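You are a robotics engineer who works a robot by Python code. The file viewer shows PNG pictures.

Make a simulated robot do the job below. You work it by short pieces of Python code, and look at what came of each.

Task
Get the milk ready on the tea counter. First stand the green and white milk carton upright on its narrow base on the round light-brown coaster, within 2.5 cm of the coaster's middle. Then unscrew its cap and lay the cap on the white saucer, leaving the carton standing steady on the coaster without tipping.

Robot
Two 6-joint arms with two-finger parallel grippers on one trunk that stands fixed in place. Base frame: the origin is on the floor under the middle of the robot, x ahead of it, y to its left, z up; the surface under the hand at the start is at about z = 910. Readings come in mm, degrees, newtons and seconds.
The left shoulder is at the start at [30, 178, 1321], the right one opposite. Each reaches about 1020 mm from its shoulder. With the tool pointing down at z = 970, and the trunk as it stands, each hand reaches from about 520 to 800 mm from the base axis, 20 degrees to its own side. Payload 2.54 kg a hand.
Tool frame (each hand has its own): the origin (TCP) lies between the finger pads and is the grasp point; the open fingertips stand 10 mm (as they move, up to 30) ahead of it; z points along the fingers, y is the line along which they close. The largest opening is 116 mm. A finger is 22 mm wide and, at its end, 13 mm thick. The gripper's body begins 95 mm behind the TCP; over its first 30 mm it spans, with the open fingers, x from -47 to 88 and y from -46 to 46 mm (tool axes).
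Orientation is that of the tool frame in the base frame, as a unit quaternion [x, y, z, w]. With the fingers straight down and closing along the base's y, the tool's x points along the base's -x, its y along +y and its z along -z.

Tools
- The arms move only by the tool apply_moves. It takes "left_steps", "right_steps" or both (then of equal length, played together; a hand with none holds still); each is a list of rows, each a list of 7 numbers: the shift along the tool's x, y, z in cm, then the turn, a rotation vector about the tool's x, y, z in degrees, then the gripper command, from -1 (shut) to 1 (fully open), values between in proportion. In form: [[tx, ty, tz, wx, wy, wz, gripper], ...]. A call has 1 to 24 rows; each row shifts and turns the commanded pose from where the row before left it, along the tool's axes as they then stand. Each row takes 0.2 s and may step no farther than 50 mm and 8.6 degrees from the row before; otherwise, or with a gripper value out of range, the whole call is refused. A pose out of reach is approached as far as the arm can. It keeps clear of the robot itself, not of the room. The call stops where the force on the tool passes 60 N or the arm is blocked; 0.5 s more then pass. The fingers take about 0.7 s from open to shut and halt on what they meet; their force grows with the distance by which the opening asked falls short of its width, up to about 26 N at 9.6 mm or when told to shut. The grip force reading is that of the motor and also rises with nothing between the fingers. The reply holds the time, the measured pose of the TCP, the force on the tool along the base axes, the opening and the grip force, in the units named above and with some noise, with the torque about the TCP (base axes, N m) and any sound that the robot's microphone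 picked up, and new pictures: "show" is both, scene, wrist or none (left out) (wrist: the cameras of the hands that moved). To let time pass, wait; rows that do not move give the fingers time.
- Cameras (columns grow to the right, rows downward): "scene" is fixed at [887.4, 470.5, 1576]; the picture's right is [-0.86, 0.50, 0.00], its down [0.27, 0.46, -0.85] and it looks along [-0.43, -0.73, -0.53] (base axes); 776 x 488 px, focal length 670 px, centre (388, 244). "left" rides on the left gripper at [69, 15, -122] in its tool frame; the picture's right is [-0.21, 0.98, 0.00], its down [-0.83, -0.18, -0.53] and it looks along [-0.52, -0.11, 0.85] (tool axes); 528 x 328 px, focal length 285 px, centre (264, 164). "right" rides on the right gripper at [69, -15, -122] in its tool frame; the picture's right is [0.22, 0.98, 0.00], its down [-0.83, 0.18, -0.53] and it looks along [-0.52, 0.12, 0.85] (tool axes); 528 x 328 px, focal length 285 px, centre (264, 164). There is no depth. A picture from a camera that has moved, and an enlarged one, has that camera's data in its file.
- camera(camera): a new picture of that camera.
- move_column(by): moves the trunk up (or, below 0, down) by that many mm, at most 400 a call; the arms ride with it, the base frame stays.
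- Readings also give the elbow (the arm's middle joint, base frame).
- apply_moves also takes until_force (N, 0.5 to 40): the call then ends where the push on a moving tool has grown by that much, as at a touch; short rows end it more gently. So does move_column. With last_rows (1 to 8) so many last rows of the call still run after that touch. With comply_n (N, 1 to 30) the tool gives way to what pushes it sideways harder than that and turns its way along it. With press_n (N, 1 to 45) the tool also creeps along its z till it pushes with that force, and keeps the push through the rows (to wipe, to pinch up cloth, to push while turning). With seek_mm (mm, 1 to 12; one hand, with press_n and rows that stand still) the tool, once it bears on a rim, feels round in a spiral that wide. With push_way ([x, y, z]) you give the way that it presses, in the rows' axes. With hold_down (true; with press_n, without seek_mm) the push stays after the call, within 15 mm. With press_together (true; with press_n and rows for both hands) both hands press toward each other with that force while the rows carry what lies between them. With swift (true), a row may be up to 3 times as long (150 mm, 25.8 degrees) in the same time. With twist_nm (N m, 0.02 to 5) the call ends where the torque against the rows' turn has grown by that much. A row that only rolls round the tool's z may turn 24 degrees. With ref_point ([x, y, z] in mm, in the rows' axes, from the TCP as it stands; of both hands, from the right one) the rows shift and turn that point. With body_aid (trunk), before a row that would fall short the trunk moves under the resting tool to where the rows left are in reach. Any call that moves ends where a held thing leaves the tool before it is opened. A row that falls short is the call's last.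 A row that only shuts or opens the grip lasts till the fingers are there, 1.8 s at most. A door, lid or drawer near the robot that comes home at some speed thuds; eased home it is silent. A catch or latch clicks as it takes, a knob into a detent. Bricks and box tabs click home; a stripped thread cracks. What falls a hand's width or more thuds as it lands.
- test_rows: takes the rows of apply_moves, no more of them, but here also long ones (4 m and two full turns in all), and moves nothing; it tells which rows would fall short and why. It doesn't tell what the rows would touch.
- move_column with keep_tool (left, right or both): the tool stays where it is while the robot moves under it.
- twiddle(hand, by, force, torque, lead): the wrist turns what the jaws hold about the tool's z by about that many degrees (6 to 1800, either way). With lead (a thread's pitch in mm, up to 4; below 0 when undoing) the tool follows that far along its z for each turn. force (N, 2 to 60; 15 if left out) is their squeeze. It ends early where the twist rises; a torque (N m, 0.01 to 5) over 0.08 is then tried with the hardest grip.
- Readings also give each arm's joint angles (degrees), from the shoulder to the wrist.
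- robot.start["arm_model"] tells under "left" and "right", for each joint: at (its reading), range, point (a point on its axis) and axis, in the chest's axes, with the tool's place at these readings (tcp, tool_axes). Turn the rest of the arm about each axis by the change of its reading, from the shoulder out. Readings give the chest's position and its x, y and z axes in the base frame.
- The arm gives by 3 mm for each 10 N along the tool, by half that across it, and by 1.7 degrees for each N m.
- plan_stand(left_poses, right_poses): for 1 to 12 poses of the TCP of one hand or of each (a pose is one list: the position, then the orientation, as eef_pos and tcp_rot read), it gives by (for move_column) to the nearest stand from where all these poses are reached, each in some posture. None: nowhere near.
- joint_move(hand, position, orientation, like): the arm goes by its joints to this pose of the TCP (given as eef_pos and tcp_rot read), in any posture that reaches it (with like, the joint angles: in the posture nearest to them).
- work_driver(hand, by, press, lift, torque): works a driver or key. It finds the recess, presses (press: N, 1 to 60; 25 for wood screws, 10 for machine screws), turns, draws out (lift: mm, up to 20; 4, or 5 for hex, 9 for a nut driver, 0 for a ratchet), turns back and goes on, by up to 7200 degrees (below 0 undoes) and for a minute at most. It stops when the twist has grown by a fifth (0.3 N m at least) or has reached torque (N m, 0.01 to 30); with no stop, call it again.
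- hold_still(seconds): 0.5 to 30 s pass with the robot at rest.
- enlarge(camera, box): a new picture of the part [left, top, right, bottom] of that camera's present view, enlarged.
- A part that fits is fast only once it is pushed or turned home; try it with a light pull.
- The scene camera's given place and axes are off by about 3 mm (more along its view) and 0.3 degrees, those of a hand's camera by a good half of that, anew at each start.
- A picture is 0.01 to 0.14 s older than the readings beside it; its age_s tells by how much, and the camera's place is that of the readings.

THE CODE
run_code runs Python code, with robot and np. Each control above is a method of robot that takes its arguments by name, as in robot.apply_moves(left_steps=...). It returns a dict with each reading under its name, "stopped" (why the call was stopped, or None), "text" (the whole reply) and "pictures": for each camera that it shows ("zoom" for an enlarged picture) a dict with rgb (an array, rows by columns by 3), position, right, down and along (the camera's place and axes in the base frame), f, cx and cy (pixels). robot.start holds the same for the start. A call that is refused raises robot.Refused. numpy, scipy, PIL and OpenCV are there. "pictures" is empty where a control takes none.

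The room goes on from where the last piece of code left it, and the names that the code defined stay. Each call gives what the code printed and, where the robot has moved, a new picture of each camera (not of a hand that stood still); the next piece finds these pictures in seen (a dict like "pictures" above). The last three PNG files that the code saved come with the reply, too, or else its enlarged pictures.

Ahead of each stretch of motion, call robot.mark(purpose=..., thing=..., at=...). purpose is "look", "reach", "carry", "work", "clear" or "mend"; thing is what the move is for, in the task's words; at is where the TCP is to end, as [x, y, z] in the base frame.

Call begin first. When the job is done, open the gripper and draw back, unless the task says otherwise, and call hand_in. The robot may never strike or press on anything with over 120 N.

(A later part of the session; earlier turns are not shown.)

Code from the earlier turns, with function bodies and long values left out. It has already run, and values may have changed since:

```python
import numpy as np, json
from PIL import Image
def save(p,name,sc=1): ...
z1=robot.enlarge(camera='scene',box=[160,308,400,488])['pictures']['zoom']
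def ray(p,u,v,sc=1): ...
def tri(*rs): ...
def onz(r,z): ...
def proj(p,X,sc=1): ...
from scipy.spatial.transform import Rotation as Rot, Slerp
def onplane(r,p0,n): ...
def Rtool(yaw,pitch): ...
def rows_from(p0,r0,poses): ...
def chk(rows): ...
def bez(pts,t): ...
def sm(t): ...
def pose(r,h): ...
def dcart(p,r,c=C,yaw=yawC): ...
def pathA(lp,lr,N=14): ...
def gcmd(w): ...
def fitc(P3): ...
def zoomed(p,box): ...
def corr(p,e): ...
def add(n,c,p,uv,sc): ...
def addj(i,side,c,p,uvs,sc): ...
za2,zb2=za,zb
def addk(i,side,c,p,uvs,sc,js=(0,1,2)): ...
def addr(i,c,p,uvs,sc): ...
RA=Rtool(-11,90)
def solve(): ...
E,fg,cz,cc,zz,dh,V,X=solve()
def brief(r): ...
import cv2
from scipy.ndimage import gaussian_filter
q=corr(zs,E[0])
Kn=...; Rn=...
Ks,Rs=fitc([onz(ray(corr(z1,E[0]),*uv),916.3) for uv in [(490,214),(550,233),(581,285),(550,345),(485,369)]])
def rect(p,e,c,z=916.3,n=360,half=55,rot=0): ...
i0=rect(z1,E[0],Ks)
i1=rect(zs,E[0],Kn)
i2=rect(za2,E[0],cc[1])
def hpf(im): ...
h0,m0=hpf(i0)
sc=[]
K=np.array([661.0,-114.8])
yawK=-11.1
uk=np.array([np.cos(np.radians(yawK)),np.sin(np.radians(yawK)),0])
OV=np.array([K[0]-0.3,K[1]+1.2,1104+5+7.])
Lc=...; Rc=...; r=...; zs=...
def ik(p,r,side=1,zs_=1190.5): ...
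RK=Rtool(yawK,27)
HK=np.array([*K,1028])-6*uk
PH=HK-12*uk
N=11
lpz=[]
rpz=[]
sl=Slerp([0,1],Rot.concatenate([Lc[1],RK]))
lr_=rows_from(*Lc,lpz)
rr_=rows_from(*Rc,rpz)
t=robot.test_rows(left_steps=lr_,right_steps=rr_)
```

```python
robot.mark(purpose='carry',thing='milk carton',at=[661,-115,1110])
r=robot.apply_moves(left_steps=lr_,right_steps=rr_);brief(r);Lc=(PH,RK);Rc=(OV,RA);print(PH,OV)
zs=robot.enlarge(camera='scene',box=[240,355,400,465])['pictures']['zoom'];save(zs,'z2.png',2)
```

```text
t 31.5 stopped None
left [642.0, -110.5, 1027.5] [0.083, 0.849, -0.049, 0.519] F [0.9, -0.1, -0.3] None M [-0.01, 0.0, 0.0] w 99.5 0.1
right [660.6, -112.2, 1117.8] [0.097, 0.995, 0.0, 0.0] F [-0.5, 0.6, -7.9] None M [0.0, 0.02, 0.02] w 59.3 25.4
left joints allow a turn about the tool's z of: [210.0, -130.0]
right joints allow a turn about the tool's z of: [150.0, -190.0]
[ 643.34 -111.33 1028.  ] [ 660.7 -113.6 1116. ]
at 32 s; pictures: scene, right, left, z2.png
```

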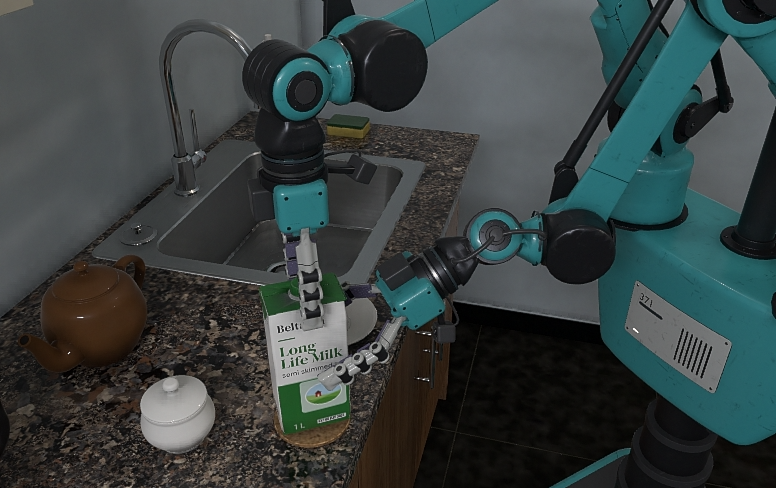

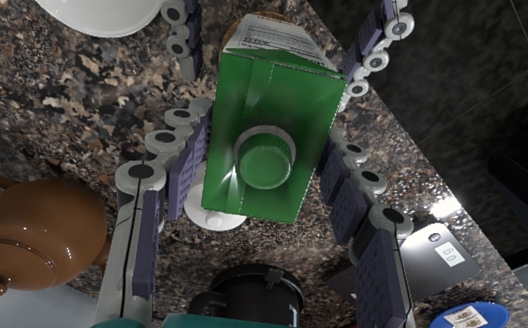

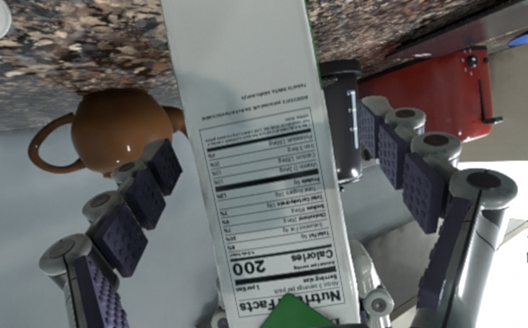

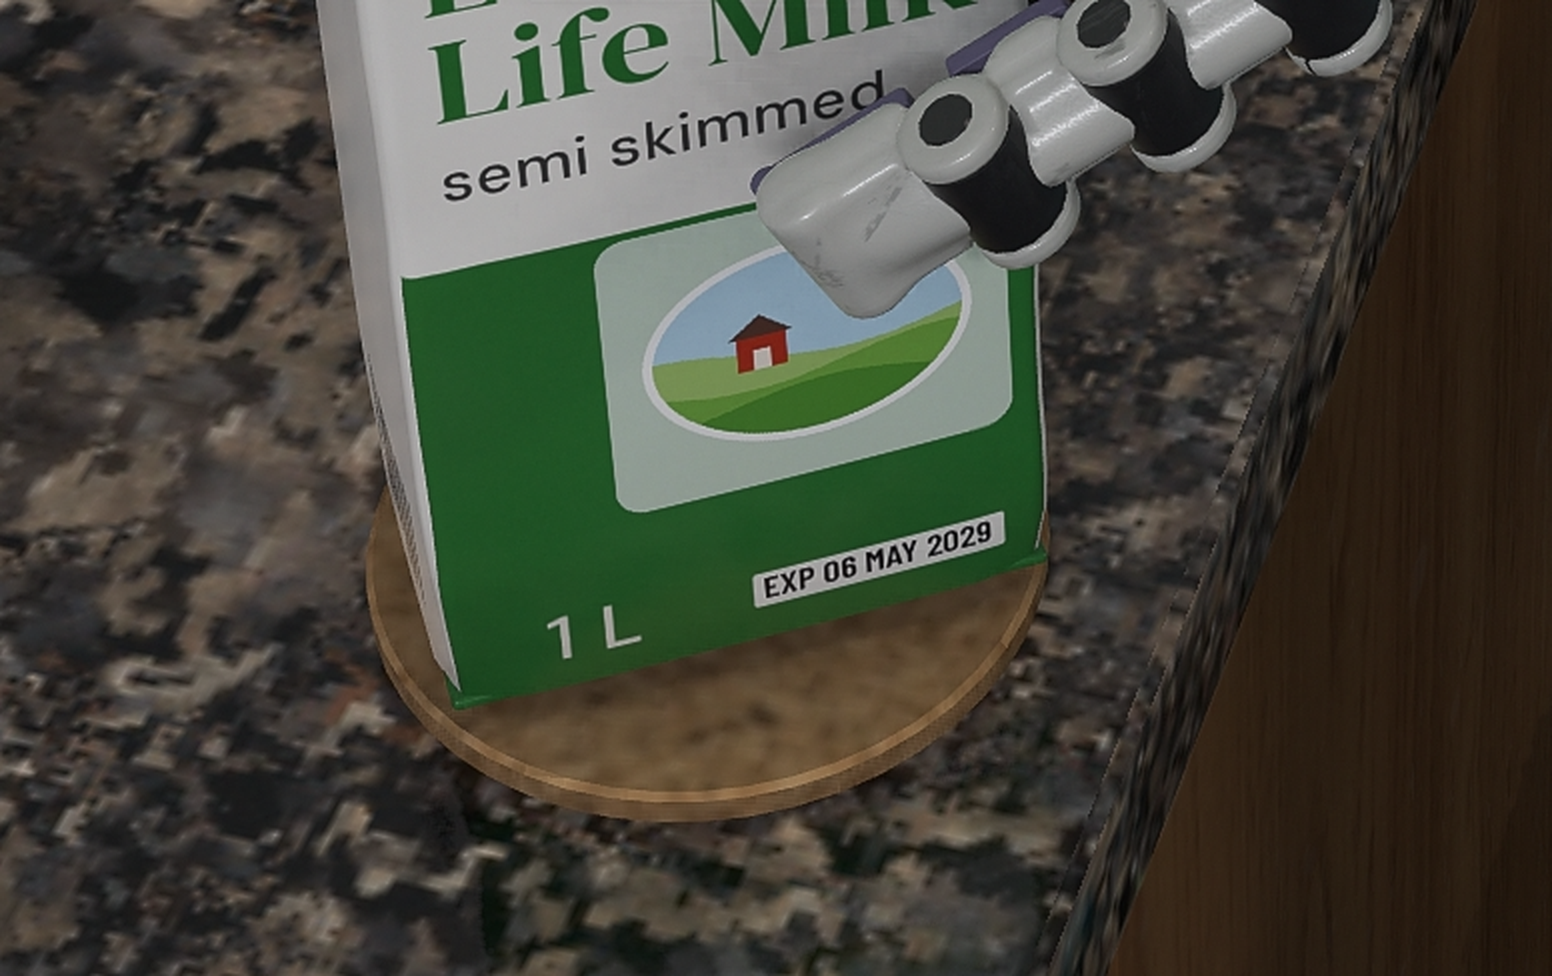

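```python
poses=[(OV+[0,-min(1,d/4),-d],RA,-1) for d in (2.5,4.5,6,7,8,9,10)]
r=robot.apply_moves(right_steps=rows_from(*Rc,poses),until_force=6);brief(r)
zs=robot.enlarge(camera='scene',box=[240,355,400,465])['pictures']['zoom'];save(zs,'z2.png',2)
zr=robot.enlarge(camera='right',box=[180,40,370,230])['pictures']['zoom'];save(zr,'z1.png',3)
```

```text
t 33.4 stopped stopped in row 7 (right hand): the force on the tool changed by as much as was asked; the commanded pose now lies on the row's line, as far along as the tool got
left [642.0, -110.5, 1027.4] [0.083, 0.85, -0.048, 0.519] F [0.3, -0.2, 0.0] None M [-0.03, -0.02, 0.0] w 99.5 0.1
right [662.5, -114.4, 1112.4] [0.097, 0.995, -0.001, -0.001] F [-0.3, -0.2, -5.4] None M [-0.03, 0.01, -0.01] w 59.3 25.8
right joints allow a turn about the tool's z of: [150.0, -190.0]
stopped in row 7 (right hand): the force on the tool changed by as much as was asked; the commanded pose now lies on the row's line, as far along as the tool got
at 33 s; pictures: scene, right, z2.png, z1.png
```

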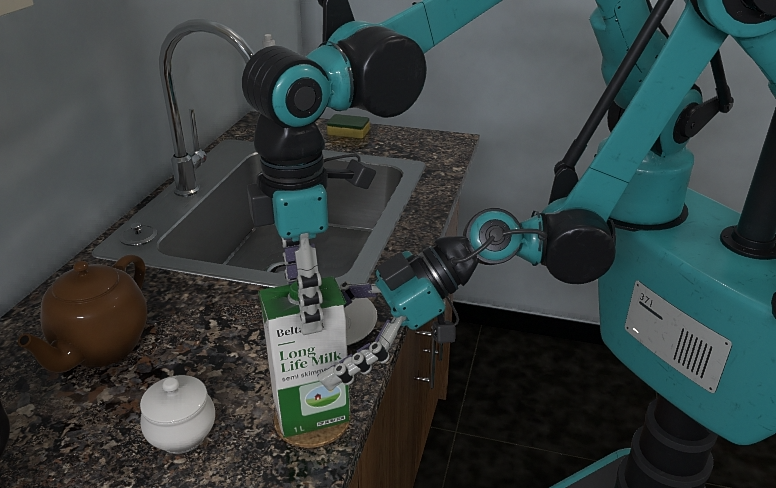

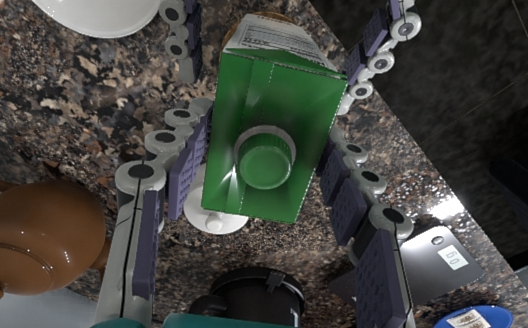

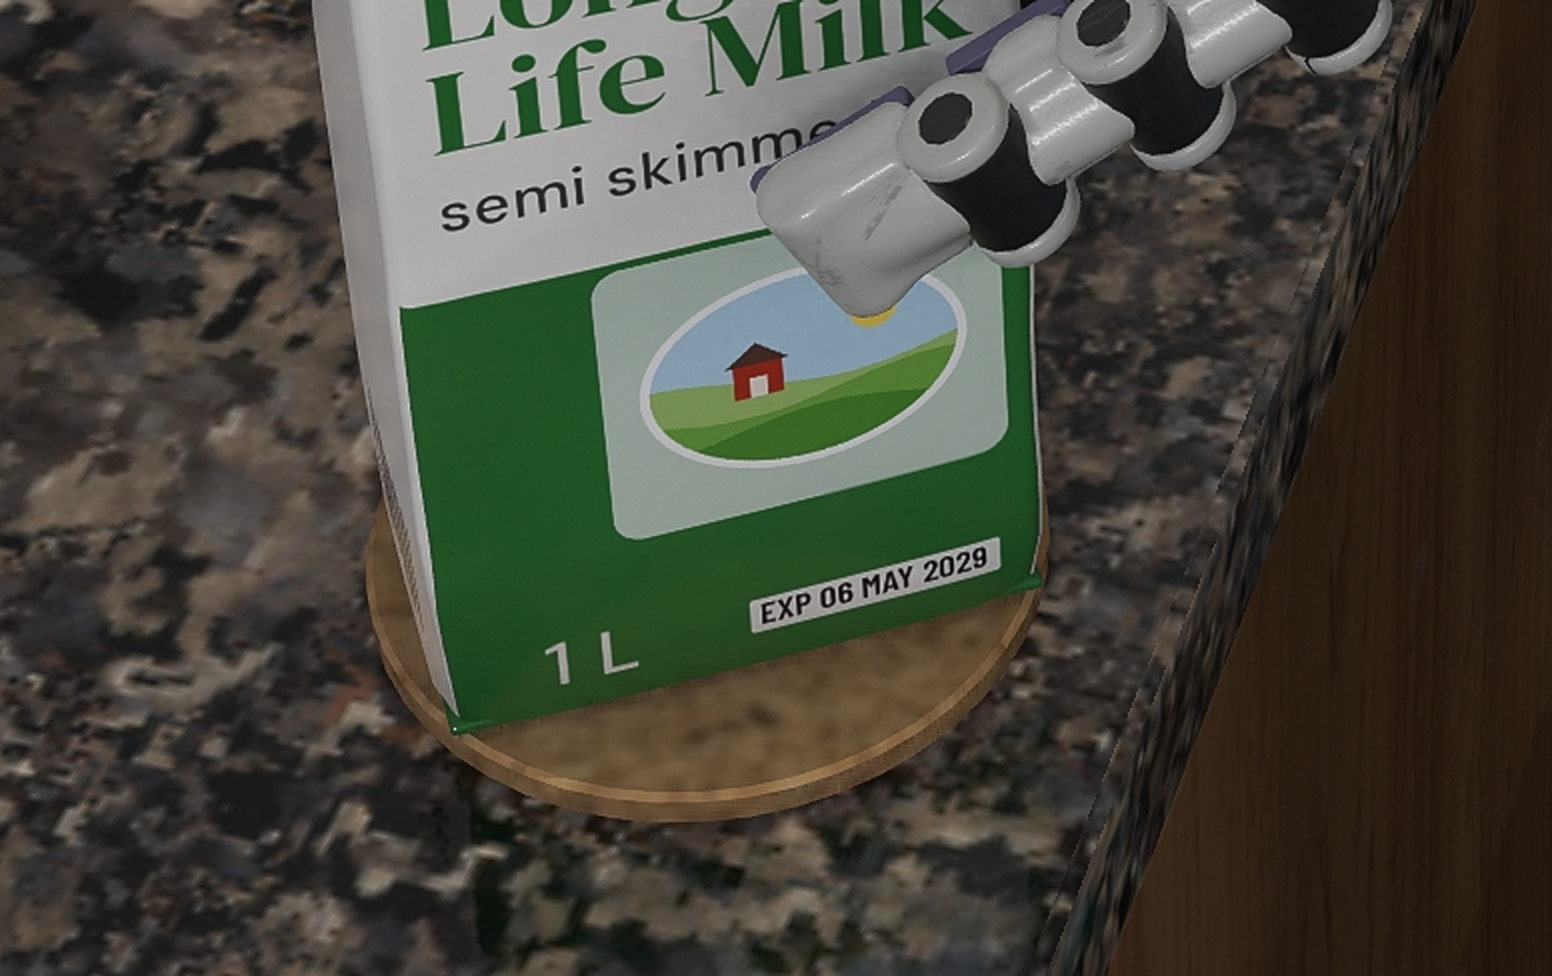

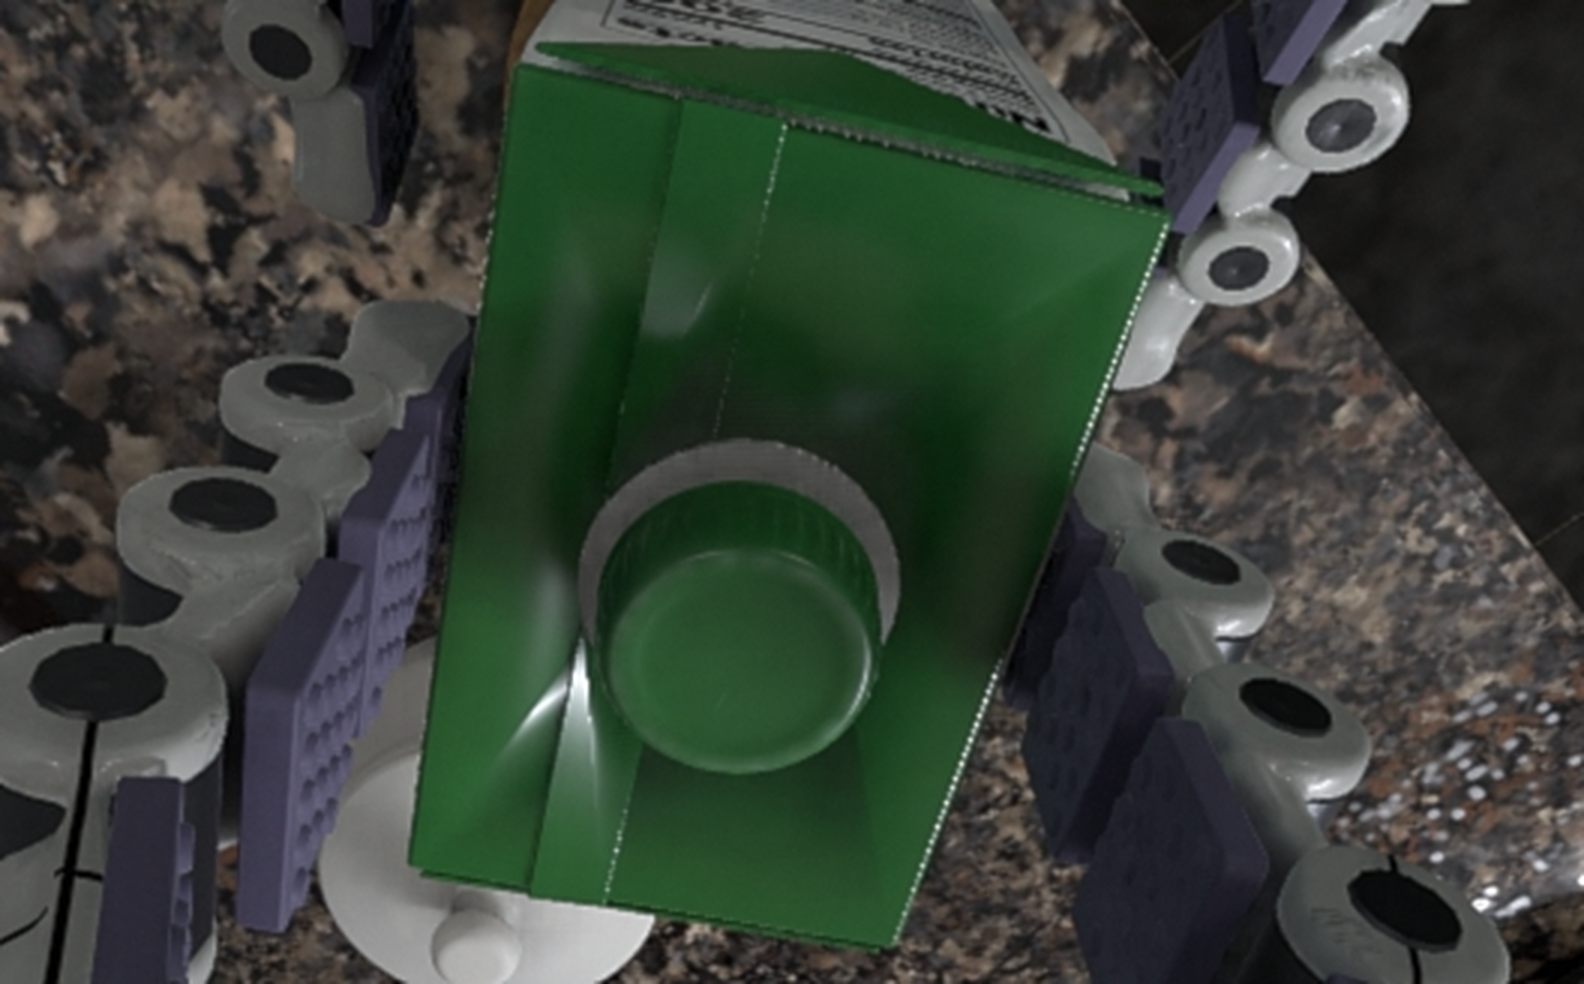

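```python
rp,rr=pose(r,'right');q=corr(zr,E[1]);ztop=rp[2]-3.7
cs=np.array([onz(ray(q,*uv,3),ztop) for uv in [(896,948),(408,864),(1172,214),(515,64)]]);print(cs,cs.mean(0),np.linalg.norm(cs[0]-cs[1]),np.linalg.norm(cs[0]-cs[2]))
print('cap',fitc([onz(ray(q,*uv,3),ztop+13.5) for uv in [(603,660),(745,548),(876,660),(737,773)]]))
print('flange',fitc([onz(ray(q,*uv,3),ztop+1.5) for uv in [(580,585),(742,438),(901,585),(630,480),(855,481)]]))
Cn=cs.mean(0)
HK=np.array([Cn[0],Cn[1],1028])-5*uk+[0.8,-0.6,0]
Rc=(np.array([660.7,-114.6,1111.5]),RA)
lpz=[(PH+(HK-PH)*s,RK,g) for s,g in [(0.3,gcmd(90)),(0.8,gcmd(80)),(1,gcmd(70)),(1,gcmd(62)),(1,-1),(1,-1),(1,-1)]]
rpz=[(Rc[0]-[0,0,d],RA,-1) for d in (0.8,1.6,1.6,1.6,1.6,1.6,1.6)]
robot.mark(purpose='reach',thing='milk carton',at=HK.tolist())
r=robot.apply_moves(left_steps=rows_from(*Lc,lpz),right_steps=rows_from(*Rc,rpz));brief(r);Lc=(HK,RK);Rc=(rpz[-1][0],RA);print(HK)
```

```text
[[ 711.1   -95.05 1108.7 ]
 [ 699.89 -150.99 1108.7 ]
 [ 624.85  -78.45 1108.7 ]
 [ 614.06 -134.24 1108.7 ]] [ 662.47 -114.68 1108.7 ] 57.04936670154676 87.82552480272281
cap (array([ 663.41, -114.58]), np.float64(12.423921170118739))
flange (array([ 661.94, -114.51]), np.float64(15.731711454556065))
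t 35.8 stopped None
left [656.8, -113.2, 1027.4] [0.082, 0.849, -0.048, 0.52] F [-0.9, 1.1, -0.5] [-1.17, 1.34, 0.0] M [0.03, 0.17, -0.04] w 59.0 25.7
right [662.0, -114.4, 1112.3] [0.097, 0.995, -0.002, 0.002] F [1.1, -1.2, -4.4] [0.99, -1.04, -3.85] M [-0.12, -0.19, 0.0] w 58.8 24.6
left joints allow a turn about the tool's z of: [210.0, -130.0]
right joints allow a turn about the tool's z of: [150.0, -190.0]
[ 658.37 -114.32 1028.  ]
at 36 s; pictures: scene, left
```

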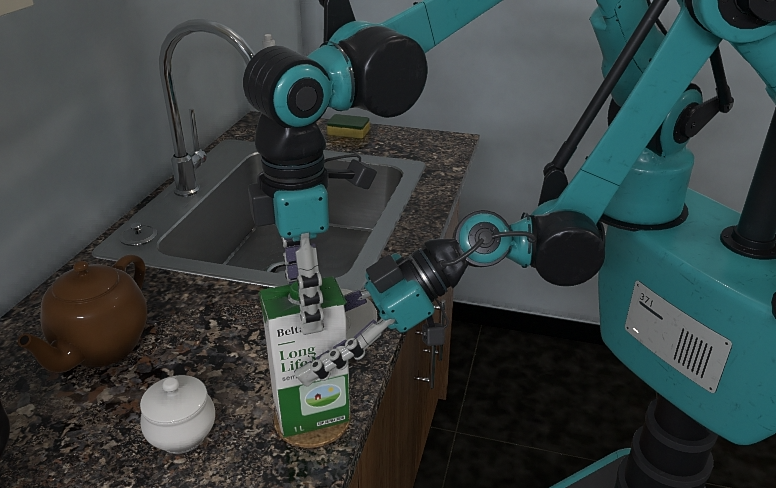

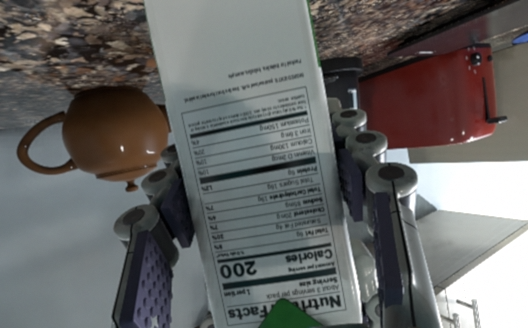

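```python
robot.mark(purpose='reach',thing='cap',at=[662.5,-114.6,1139.5])
rows=[[0,0,0,0,0,0,gcmd(74)],[0,0,0,0,0,0,gcmd(74)],[0,0,-0.6,0,0,0,gcmd(74)],[0,0,-1.3,0,0,0,gcmd(74)],[0,0,-1.1,0,0,0,gcmd(74)],[0,0,-0.1,0,0,7,gcmd(68)]]
rows+=[[0,0,0,0,0,a,gcmd(w)] for a,w in [(16,62),(23,56),(23,50),(23,44),(23,42),(14,42),(6,42)]]
t=robot.test_rows(right_steps=rows);print(t['text'])
r=robot.apply_moves(right_steps=rows);brief(r)
zr=robot.enlarge(camera='right',box=[190,70,350,200])['pictures']['zoom'];save(zr,'z1.png',3)
zs=robot.enlarge(camera='scene',box=[240,245,370,327])['pictures']['zoom'];save(zs,'z2.png',2)
```

```text
every row is in reach
t 40.2 stopped None
left [657.1, -113.3, 1027.3] [0.082, 0.849, -0.048, 0.52] F [-0.3, 0.6, -0.1] None M [-0.05, -0.02, 0.0] w 59.1 25.8
right [661.3, -114.3, 1139.7] [0.956, 0.292, -0.001, 0.0] F [0.6, -0.5, 0.0] None M [-0.01, -0.03, 0.0] w 40.9 0.1
right joints allow a turn about the tool's z of: [20.0, -320.0]
at 40 s; pictures: scene, right, z1.png, z2.png
```

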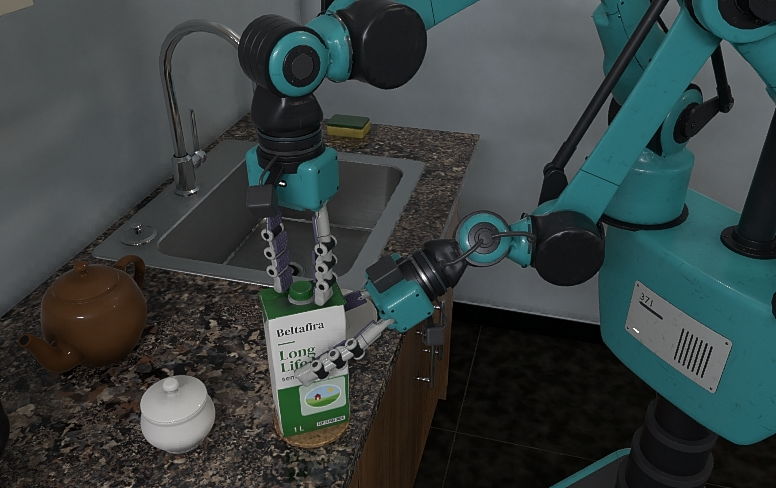

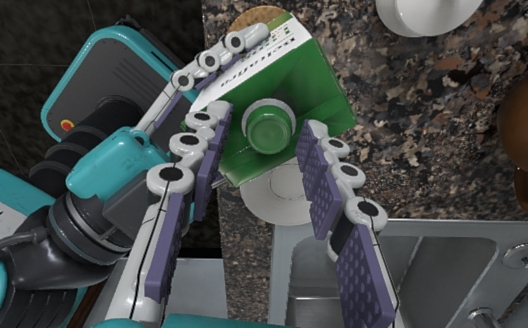

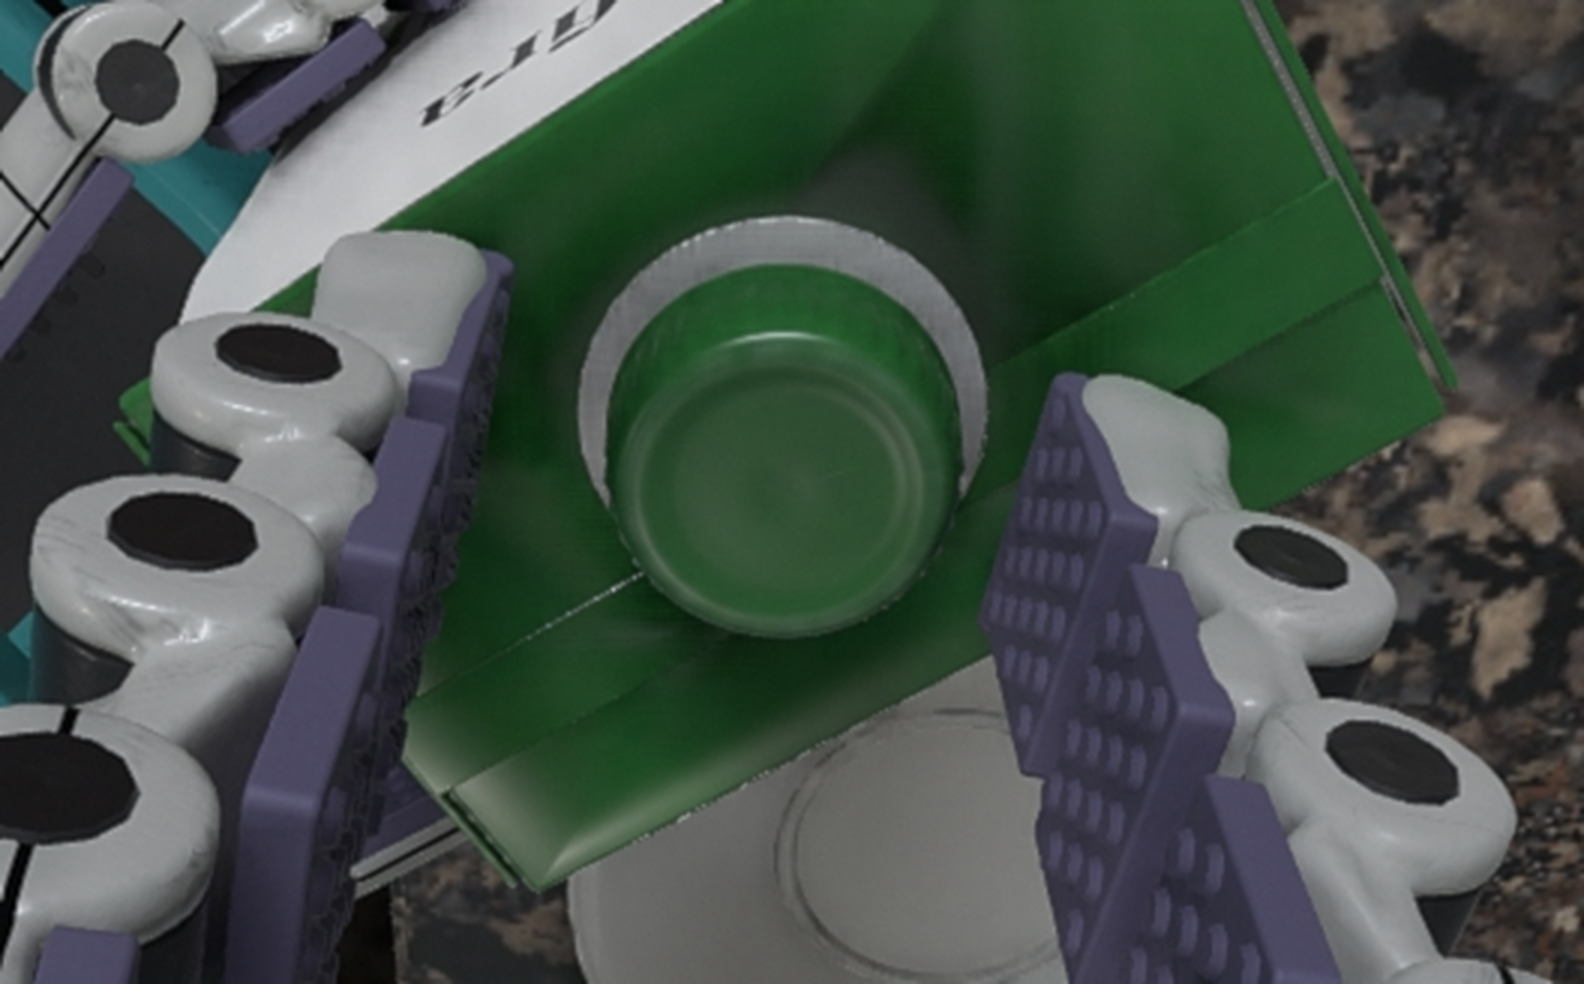

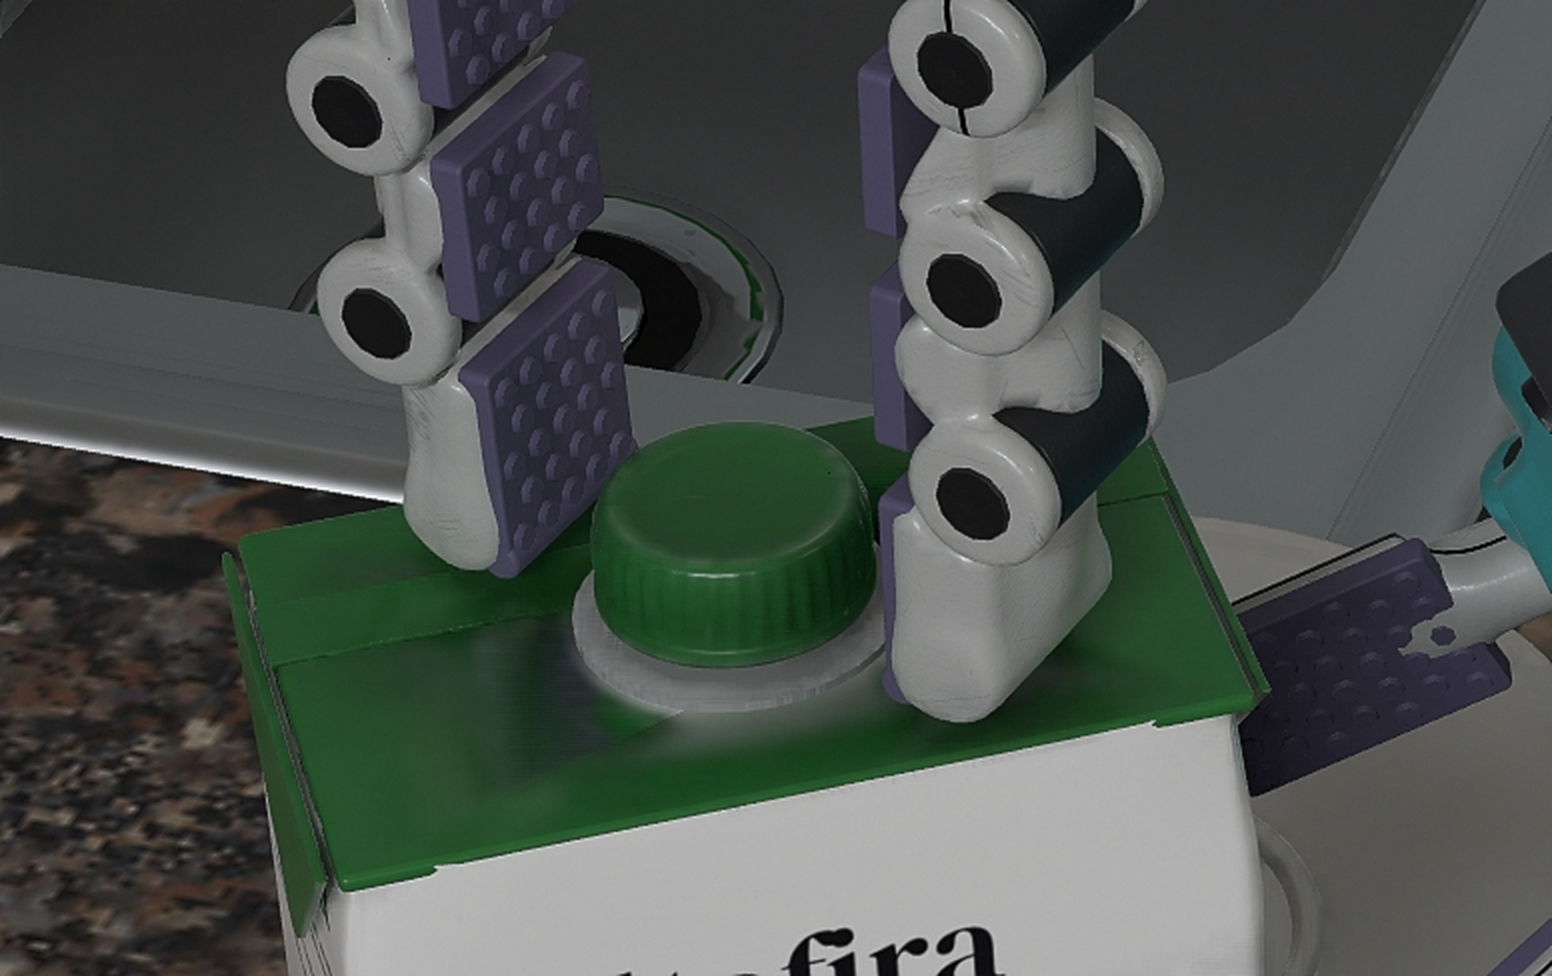

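```python
rp,rr=pose(r,'right');qs=corr(zs,E[0]);qr=corr(zr,E[1])
def tt(a,b):
    x,e=tri(ray(qs,*a,2),ray(qr,*b,3));return rr.inv().apply(x-rp),x,e
print('tip +y',tt((515,577),(1058,372)))
print('tip -y',tt((886,698),(513,259)))
print('kn +y',tt((376,322),(1291,558)));print('kn -y',tt((972,502),(279,354)))
print('corner nb',tt((238,541),(1446,414)))
print('cap top',tt((731,497),(782,485)))
for h in (1109.5,1110.5,1111.5,1112.5):
    print(h,'flange',fitc([onz(ray(qr,*uv,3),h) for uv in [(579,410),(785,214),(989,410),(635,273),(935,277),(600,490),(970,485)]]),fitc([onz(ray(qs,*uv,2),h) for uv in [(573,612),(590,573),(610,668),(720,699),(820,680),(880,640)]]))
    print(h,'capbase',fitc([onz(ray(qr,*uv,3),h) for uv in [(607,430),(785,263),(961,430),(660,311),(910,313)]]),fitc([onz(ray(qs,*uv,2),h) for uv in [(595,598),(630,643),(720,667),(810,650),(876,583)]]))
```

```text
tip +y (array([11.7 , 19.09, 24.92]), array([ 681.62, -123.6 , 1114.75]), [0.3, 0.3])
tip -y (array([ 10.89, -21.89,  26.44]), array([ 658.05,  -90.08, 1113.26]), [0.5, 0.5])
kn +y (array([13.39, 30.76, -2.47]), array([ 689.6 , -132.33, 1142.12]), [0.2, 0.2])
kn -y (array([ 12.44, -33.93,  -1.19]), array([ 652.66,  -79.21, 1140.88]), [0.6, 0.6])
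corner nb (array([13.04, 50.77, 29.93]), array([ 700.42, -149.14, 1109.71]), [0.1, 0.1])
cap top (array([ 2.49, -0.08, 15.48]), array([ 663.29, -112.85, 1124.21]), [0.6, 0.6])
1109.5 flange (array([ 663.32, -113.89]), np.float64(15.950029113189078)) (array([ 661.6, -116.1]), np.float64(15.680535652308516))
1109.5 capbase (array([ 662.21, -115.08]), np.float64(13.796386211265645)) (array([ 660.53, -118.91]), np.float64(13.618175161382561))
1110.5 flange (array([ 663.62, -113.55]), np.float64(15.846434697035631)) (array([ 662.08, -114.83]), np.float64(15.64669790418442))
1110.5 capbase (array([ 662.52, -114.74]), np.float64(13.706779567660698)) (array([ 661.02, -117.64]), np.float64(13.588787875676926))
1111.5 flange (array([ 663.93, -113.22]), np.float64(15.742840280881635)) (array([ 662.56, -113.56]), np.float64(15.612860156027292))
1111.5 capbase (array([ 662.83, -114.39]), np.float64(13.617172924017002)) (array([ 661.51, -116.36]), np.float64(13.559400589950576))
1112.5 flange (array([ 664.23, -112.88]), np.float64(15.639245864714058)) (array([ 663.05, -112.29]), np.float64(15.579022407872412))
1112.5 capbase (array([ 663.14, -114.05]), np.float64(13.52756628036606)) (array([ 661.99, -115.08]), np.float64(13.530013304242091))
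at 40 s; pictures: none, as the robot has not moved
```

```python
zr_pre=zr
r=robot.apply_moves(right_steps=[[0.15,0.12,-0.03,0,0,0,gcmd(32)],[0,0,0,0,0,0,gcmd(32)],[0,0,0,0,0,0,-1],[0,0,0,0,0,0,-1],[0,0,0,0,0,0,-1]]);brief(r)
zr0=robot.enlarge(camera='right',box=[220,90,320,165])['pictures']['zoom'];save(zr0,'z0.png',2)
if r['stopped'] is None and 22<r['right_opening']<29.5 and np.linalg.norm(r['right_force'])<9:
    robot.mark(purpose='work',thing='cap',at=[663,-114,1143])
    LEAD=3.0
    rows=[[0,0,-LEAD*a/3600,0,0,-a,-1] for a in (3,6,8,8,8,8)]
    r=robot.apply_moves(right_steps=rows);brief(r)
    zr=robot.enlarge(camera='right',box=[220,90,320,165])['pictures']['zoom'];save(zr,'z1.png',2)
    zs=robot.enlarge(camera='scene',box=[240,245,370,327])['pictures']['zoom'];save(zs,'z2.png',1.5)
```

```text
t 41.7 stopped None
left [657.1, -113.1, 1027.3] [0.081, 0.849, -0.049, 0.52] F [0.2, 0.9, -0.2] [-0.42, 0.62, -0.03] M [-0.07, -0.01, 0.03] w 59.1 26.0
right [663.6, -112.7, 1142.9] [0.957, 0.292, 0.0, 0.0] F [-0.5, -0.3, -0.2] [-0.31, -0.57, 0.23] M [0.14, 0.13, -0.03] w 26.8 26.5
right joints allow a turn about the tool's z of: [20.0, -320.0]
t 43.5 stopped None
left [657.0, -113.4, 1027.2] [0.082, 0.848, -0.048, 0.522] F [-0.3, -0.9, -0.5] None M [-0.03, -0.05, 0.06] w 59.1 26.4
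right [662.9, -115.1, 1143.4] [0.793, 0.609, 0.0, -0.004] F [0.8, 0.2, 2.6] None M [0.1, 0.22, -0.03] w 26.8 25.9
right joints allow a turn about the tool's z of: [60.0, -280.0]
at 43 s; pictures: scene, right, z0.png, z1.png, z2.png
```

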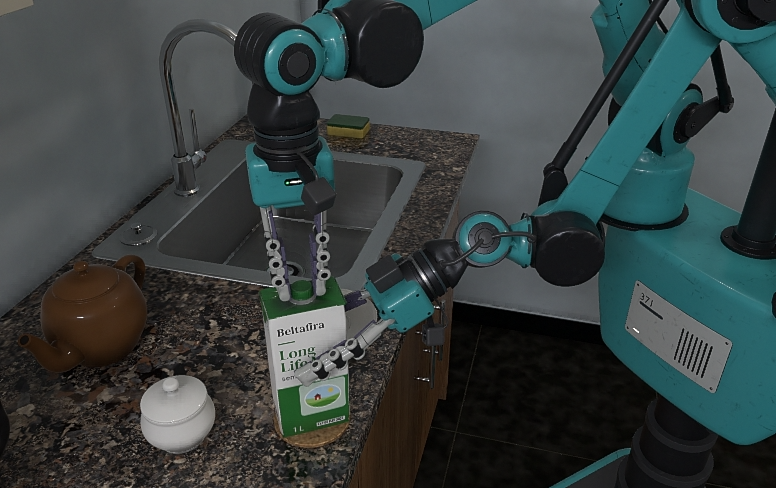

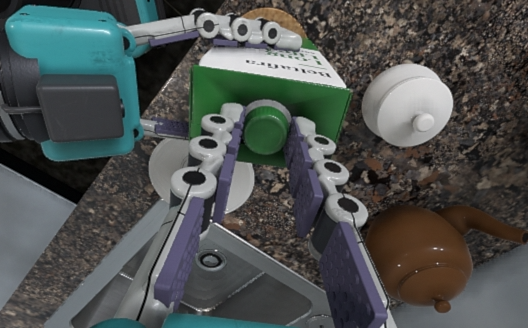

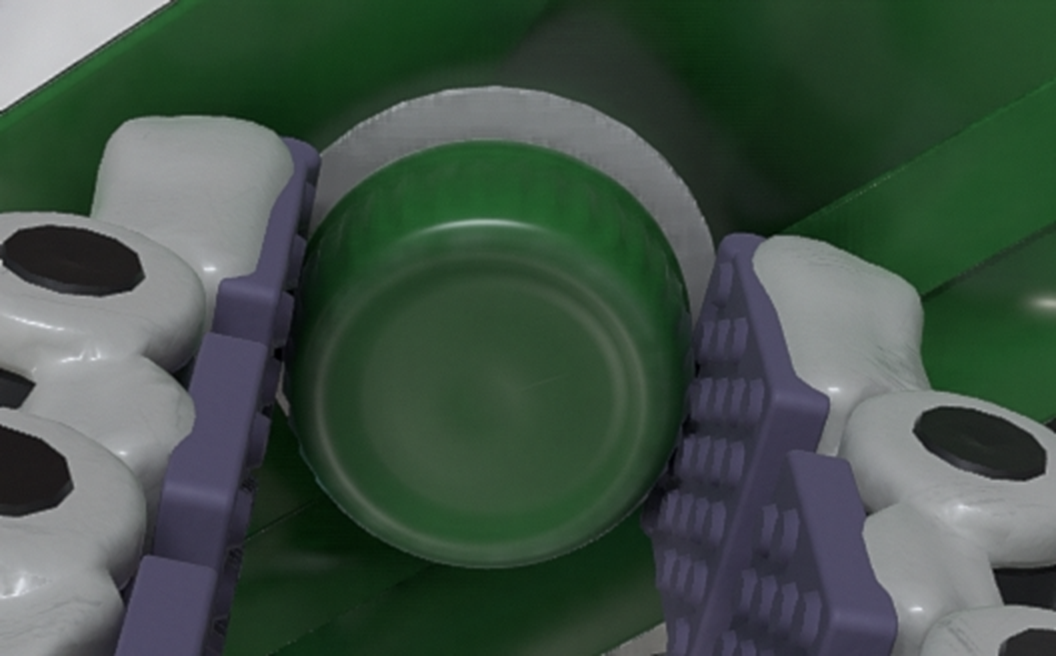

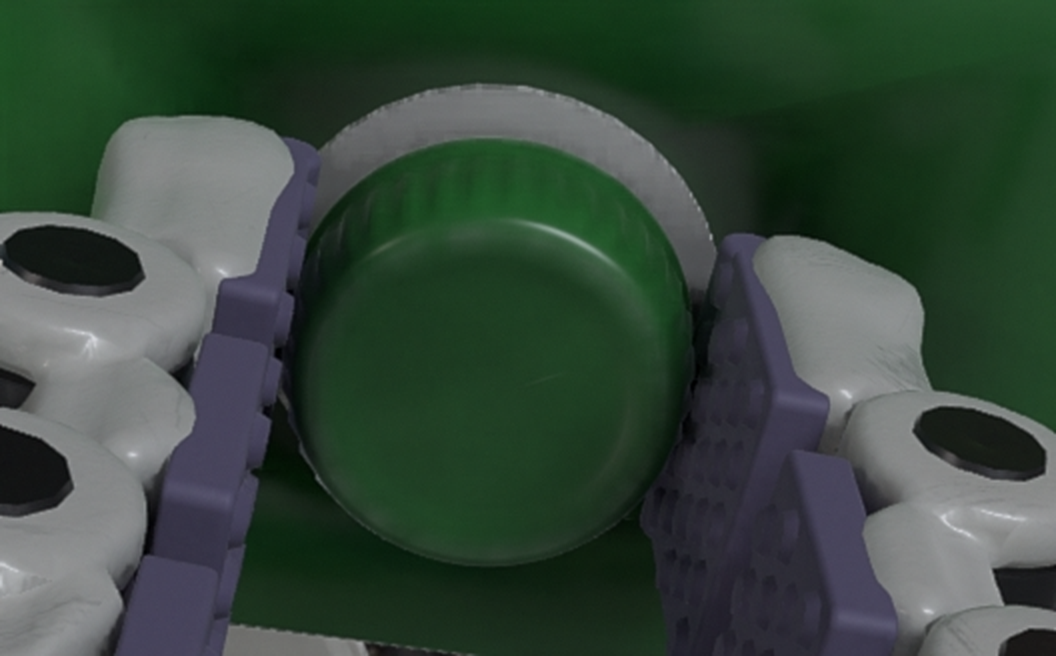

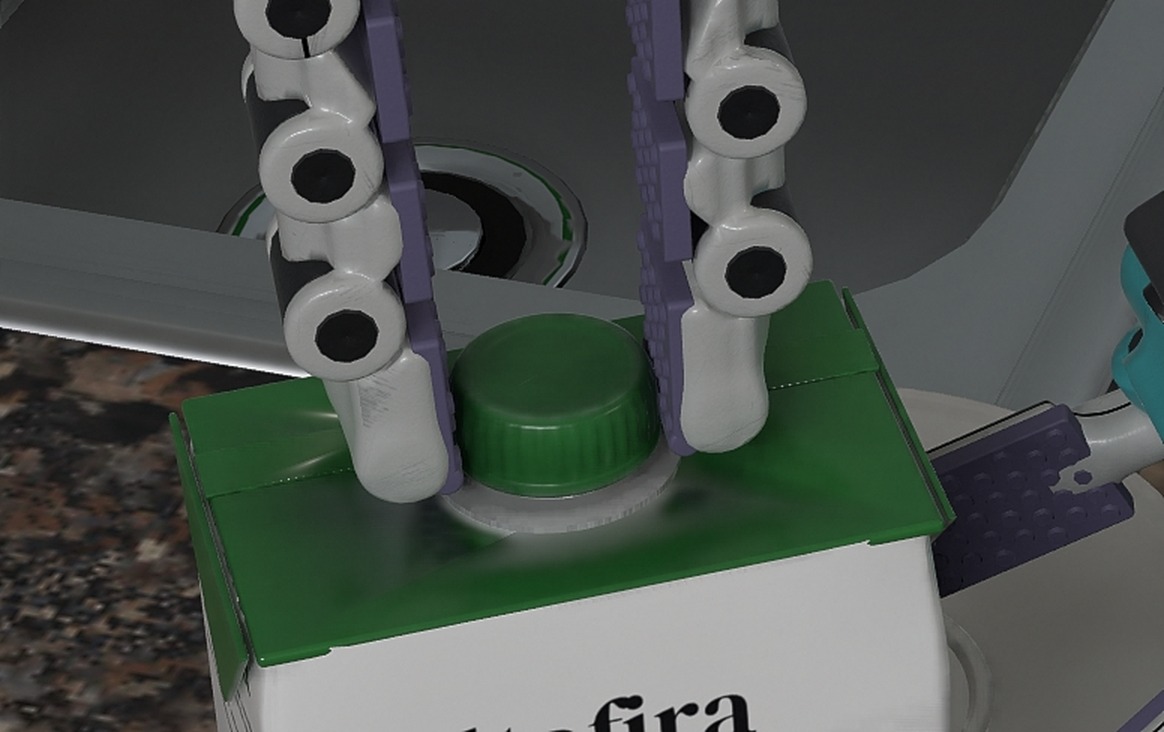

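```python
LEAD=3.6
rows=[[0,0,-LEAD*a/3600,0,0,-a,-1] for a in [10,17]+[21]*11+[12,4]]
t=robot.test_rows(right_steps=rows);print(t['text'])
r=robot.apply_moves(right_steps=rows);brief(r)
zr=robot.enlarge(camera='right',box=[220,90,320,165])['pictures']['zoom'];save(zr,'z1.png',2)
zs=robot.enlarge(camera='scene',box=[240,245,370,327])['pictures']['zoom'];save(zs,'z2.png',1.5)
```

```text
every row is in reach
t 46.9 stopped None
left [657.0, -113.2, 1027.3] [0.081, 0.849, -0.048, 0.52] F [0.1, 2.0, -1.3] None M [-0.07, -0.07, 0.01] w 59.1 26.4
right [663.0, -112.5, 1145.2] [0.995, -0.098, 0.002, 0.0] F [0.2, -1.5, 2.3] None M [-0.03, -0.05, -0.04] w 26.8 26.1
right joints allow a turn about the tool's z of: [330.0, -10.0]
at 47 s; pictures: scene, right, z1.png, z2.png
```

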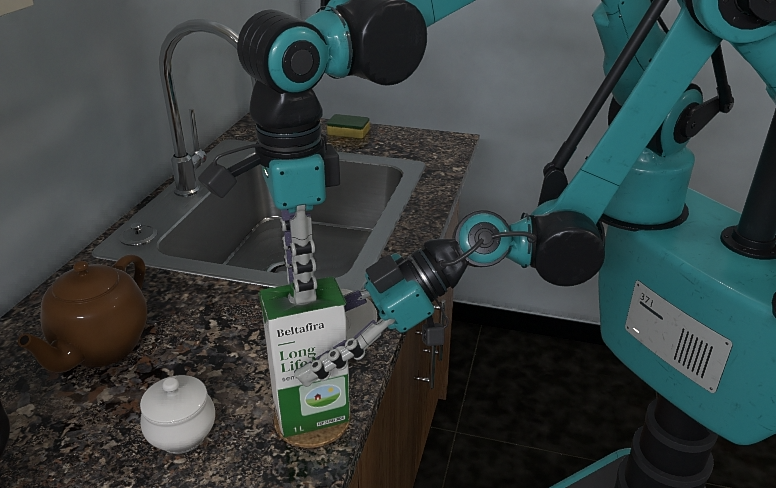

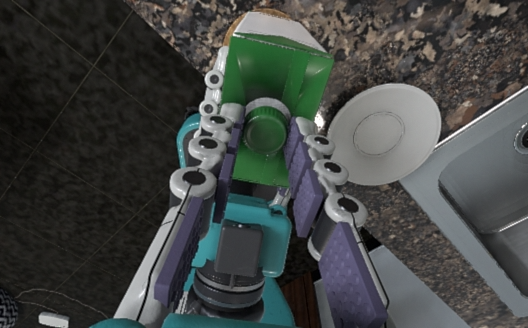

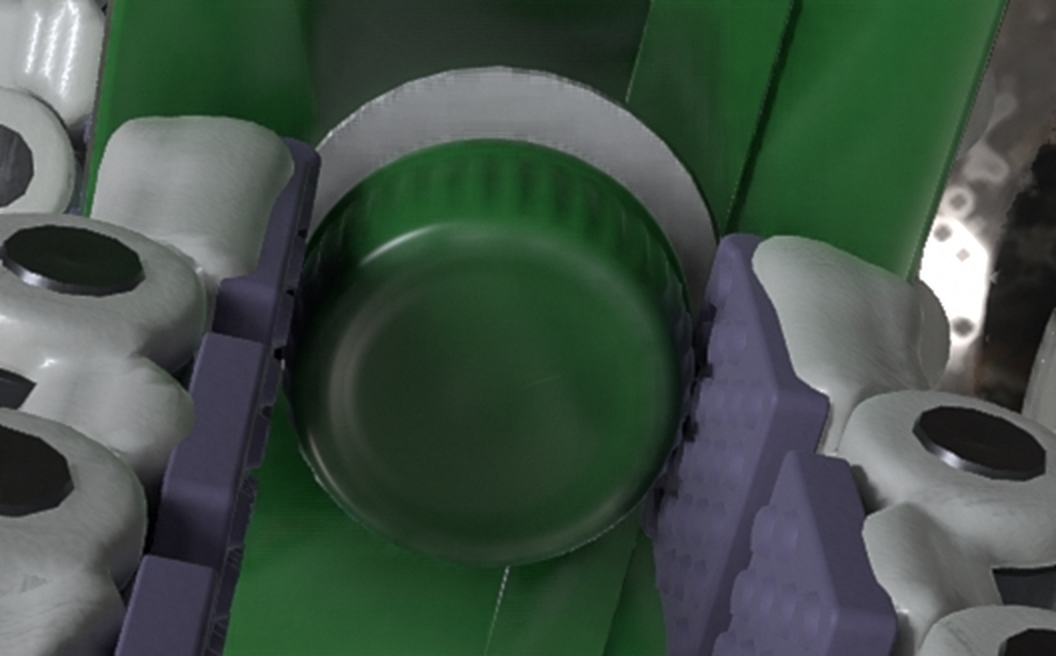

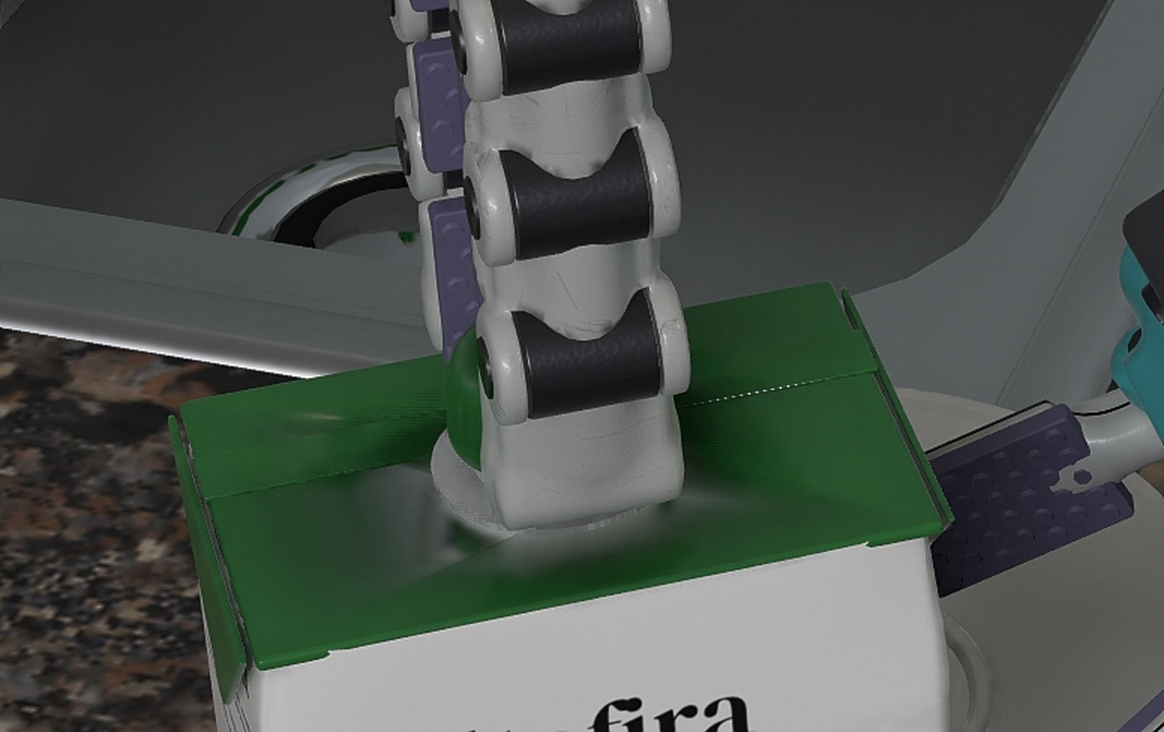

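```python
rows=[[0,0,-d/10,0,0,0,-1] for d in (1,1,1,1,1,1,1.5,2)]
r=robot.apply_moves(right_steps=rows,until_force=6);brief(r)
zr=robot.enlarge(camera='right',box=[220,80,320,165])['pictures']['zoom'];save(zr,'z1.png',2)
zs=robot.enlarge(camera='scene',box=[240,245,370,327])['pictures']['zoom'];save(zs,'z2.png',1.5)
```

```text
t 48.9 stopped None
left [657.1, -113.6, 1027.3] [0.083, 0.849, -0.049, 0.519] F [-0.4, -0.1, -0.6] None M [0.03, -0.02, 0.01] w 59.1 26.4
right [663.0, -115.3, 1153.4] [0.995, -0.099, 0.003, -0.001] F [0.3, 0.3, 0.8] None M [-0.03, 0.02, 0.02] w 26.8 25.6
right joints allow a turn about the tool's z of: [330.0, -10.0]
at 49 s; pictures: scene, right, z1.png, z2.png
```

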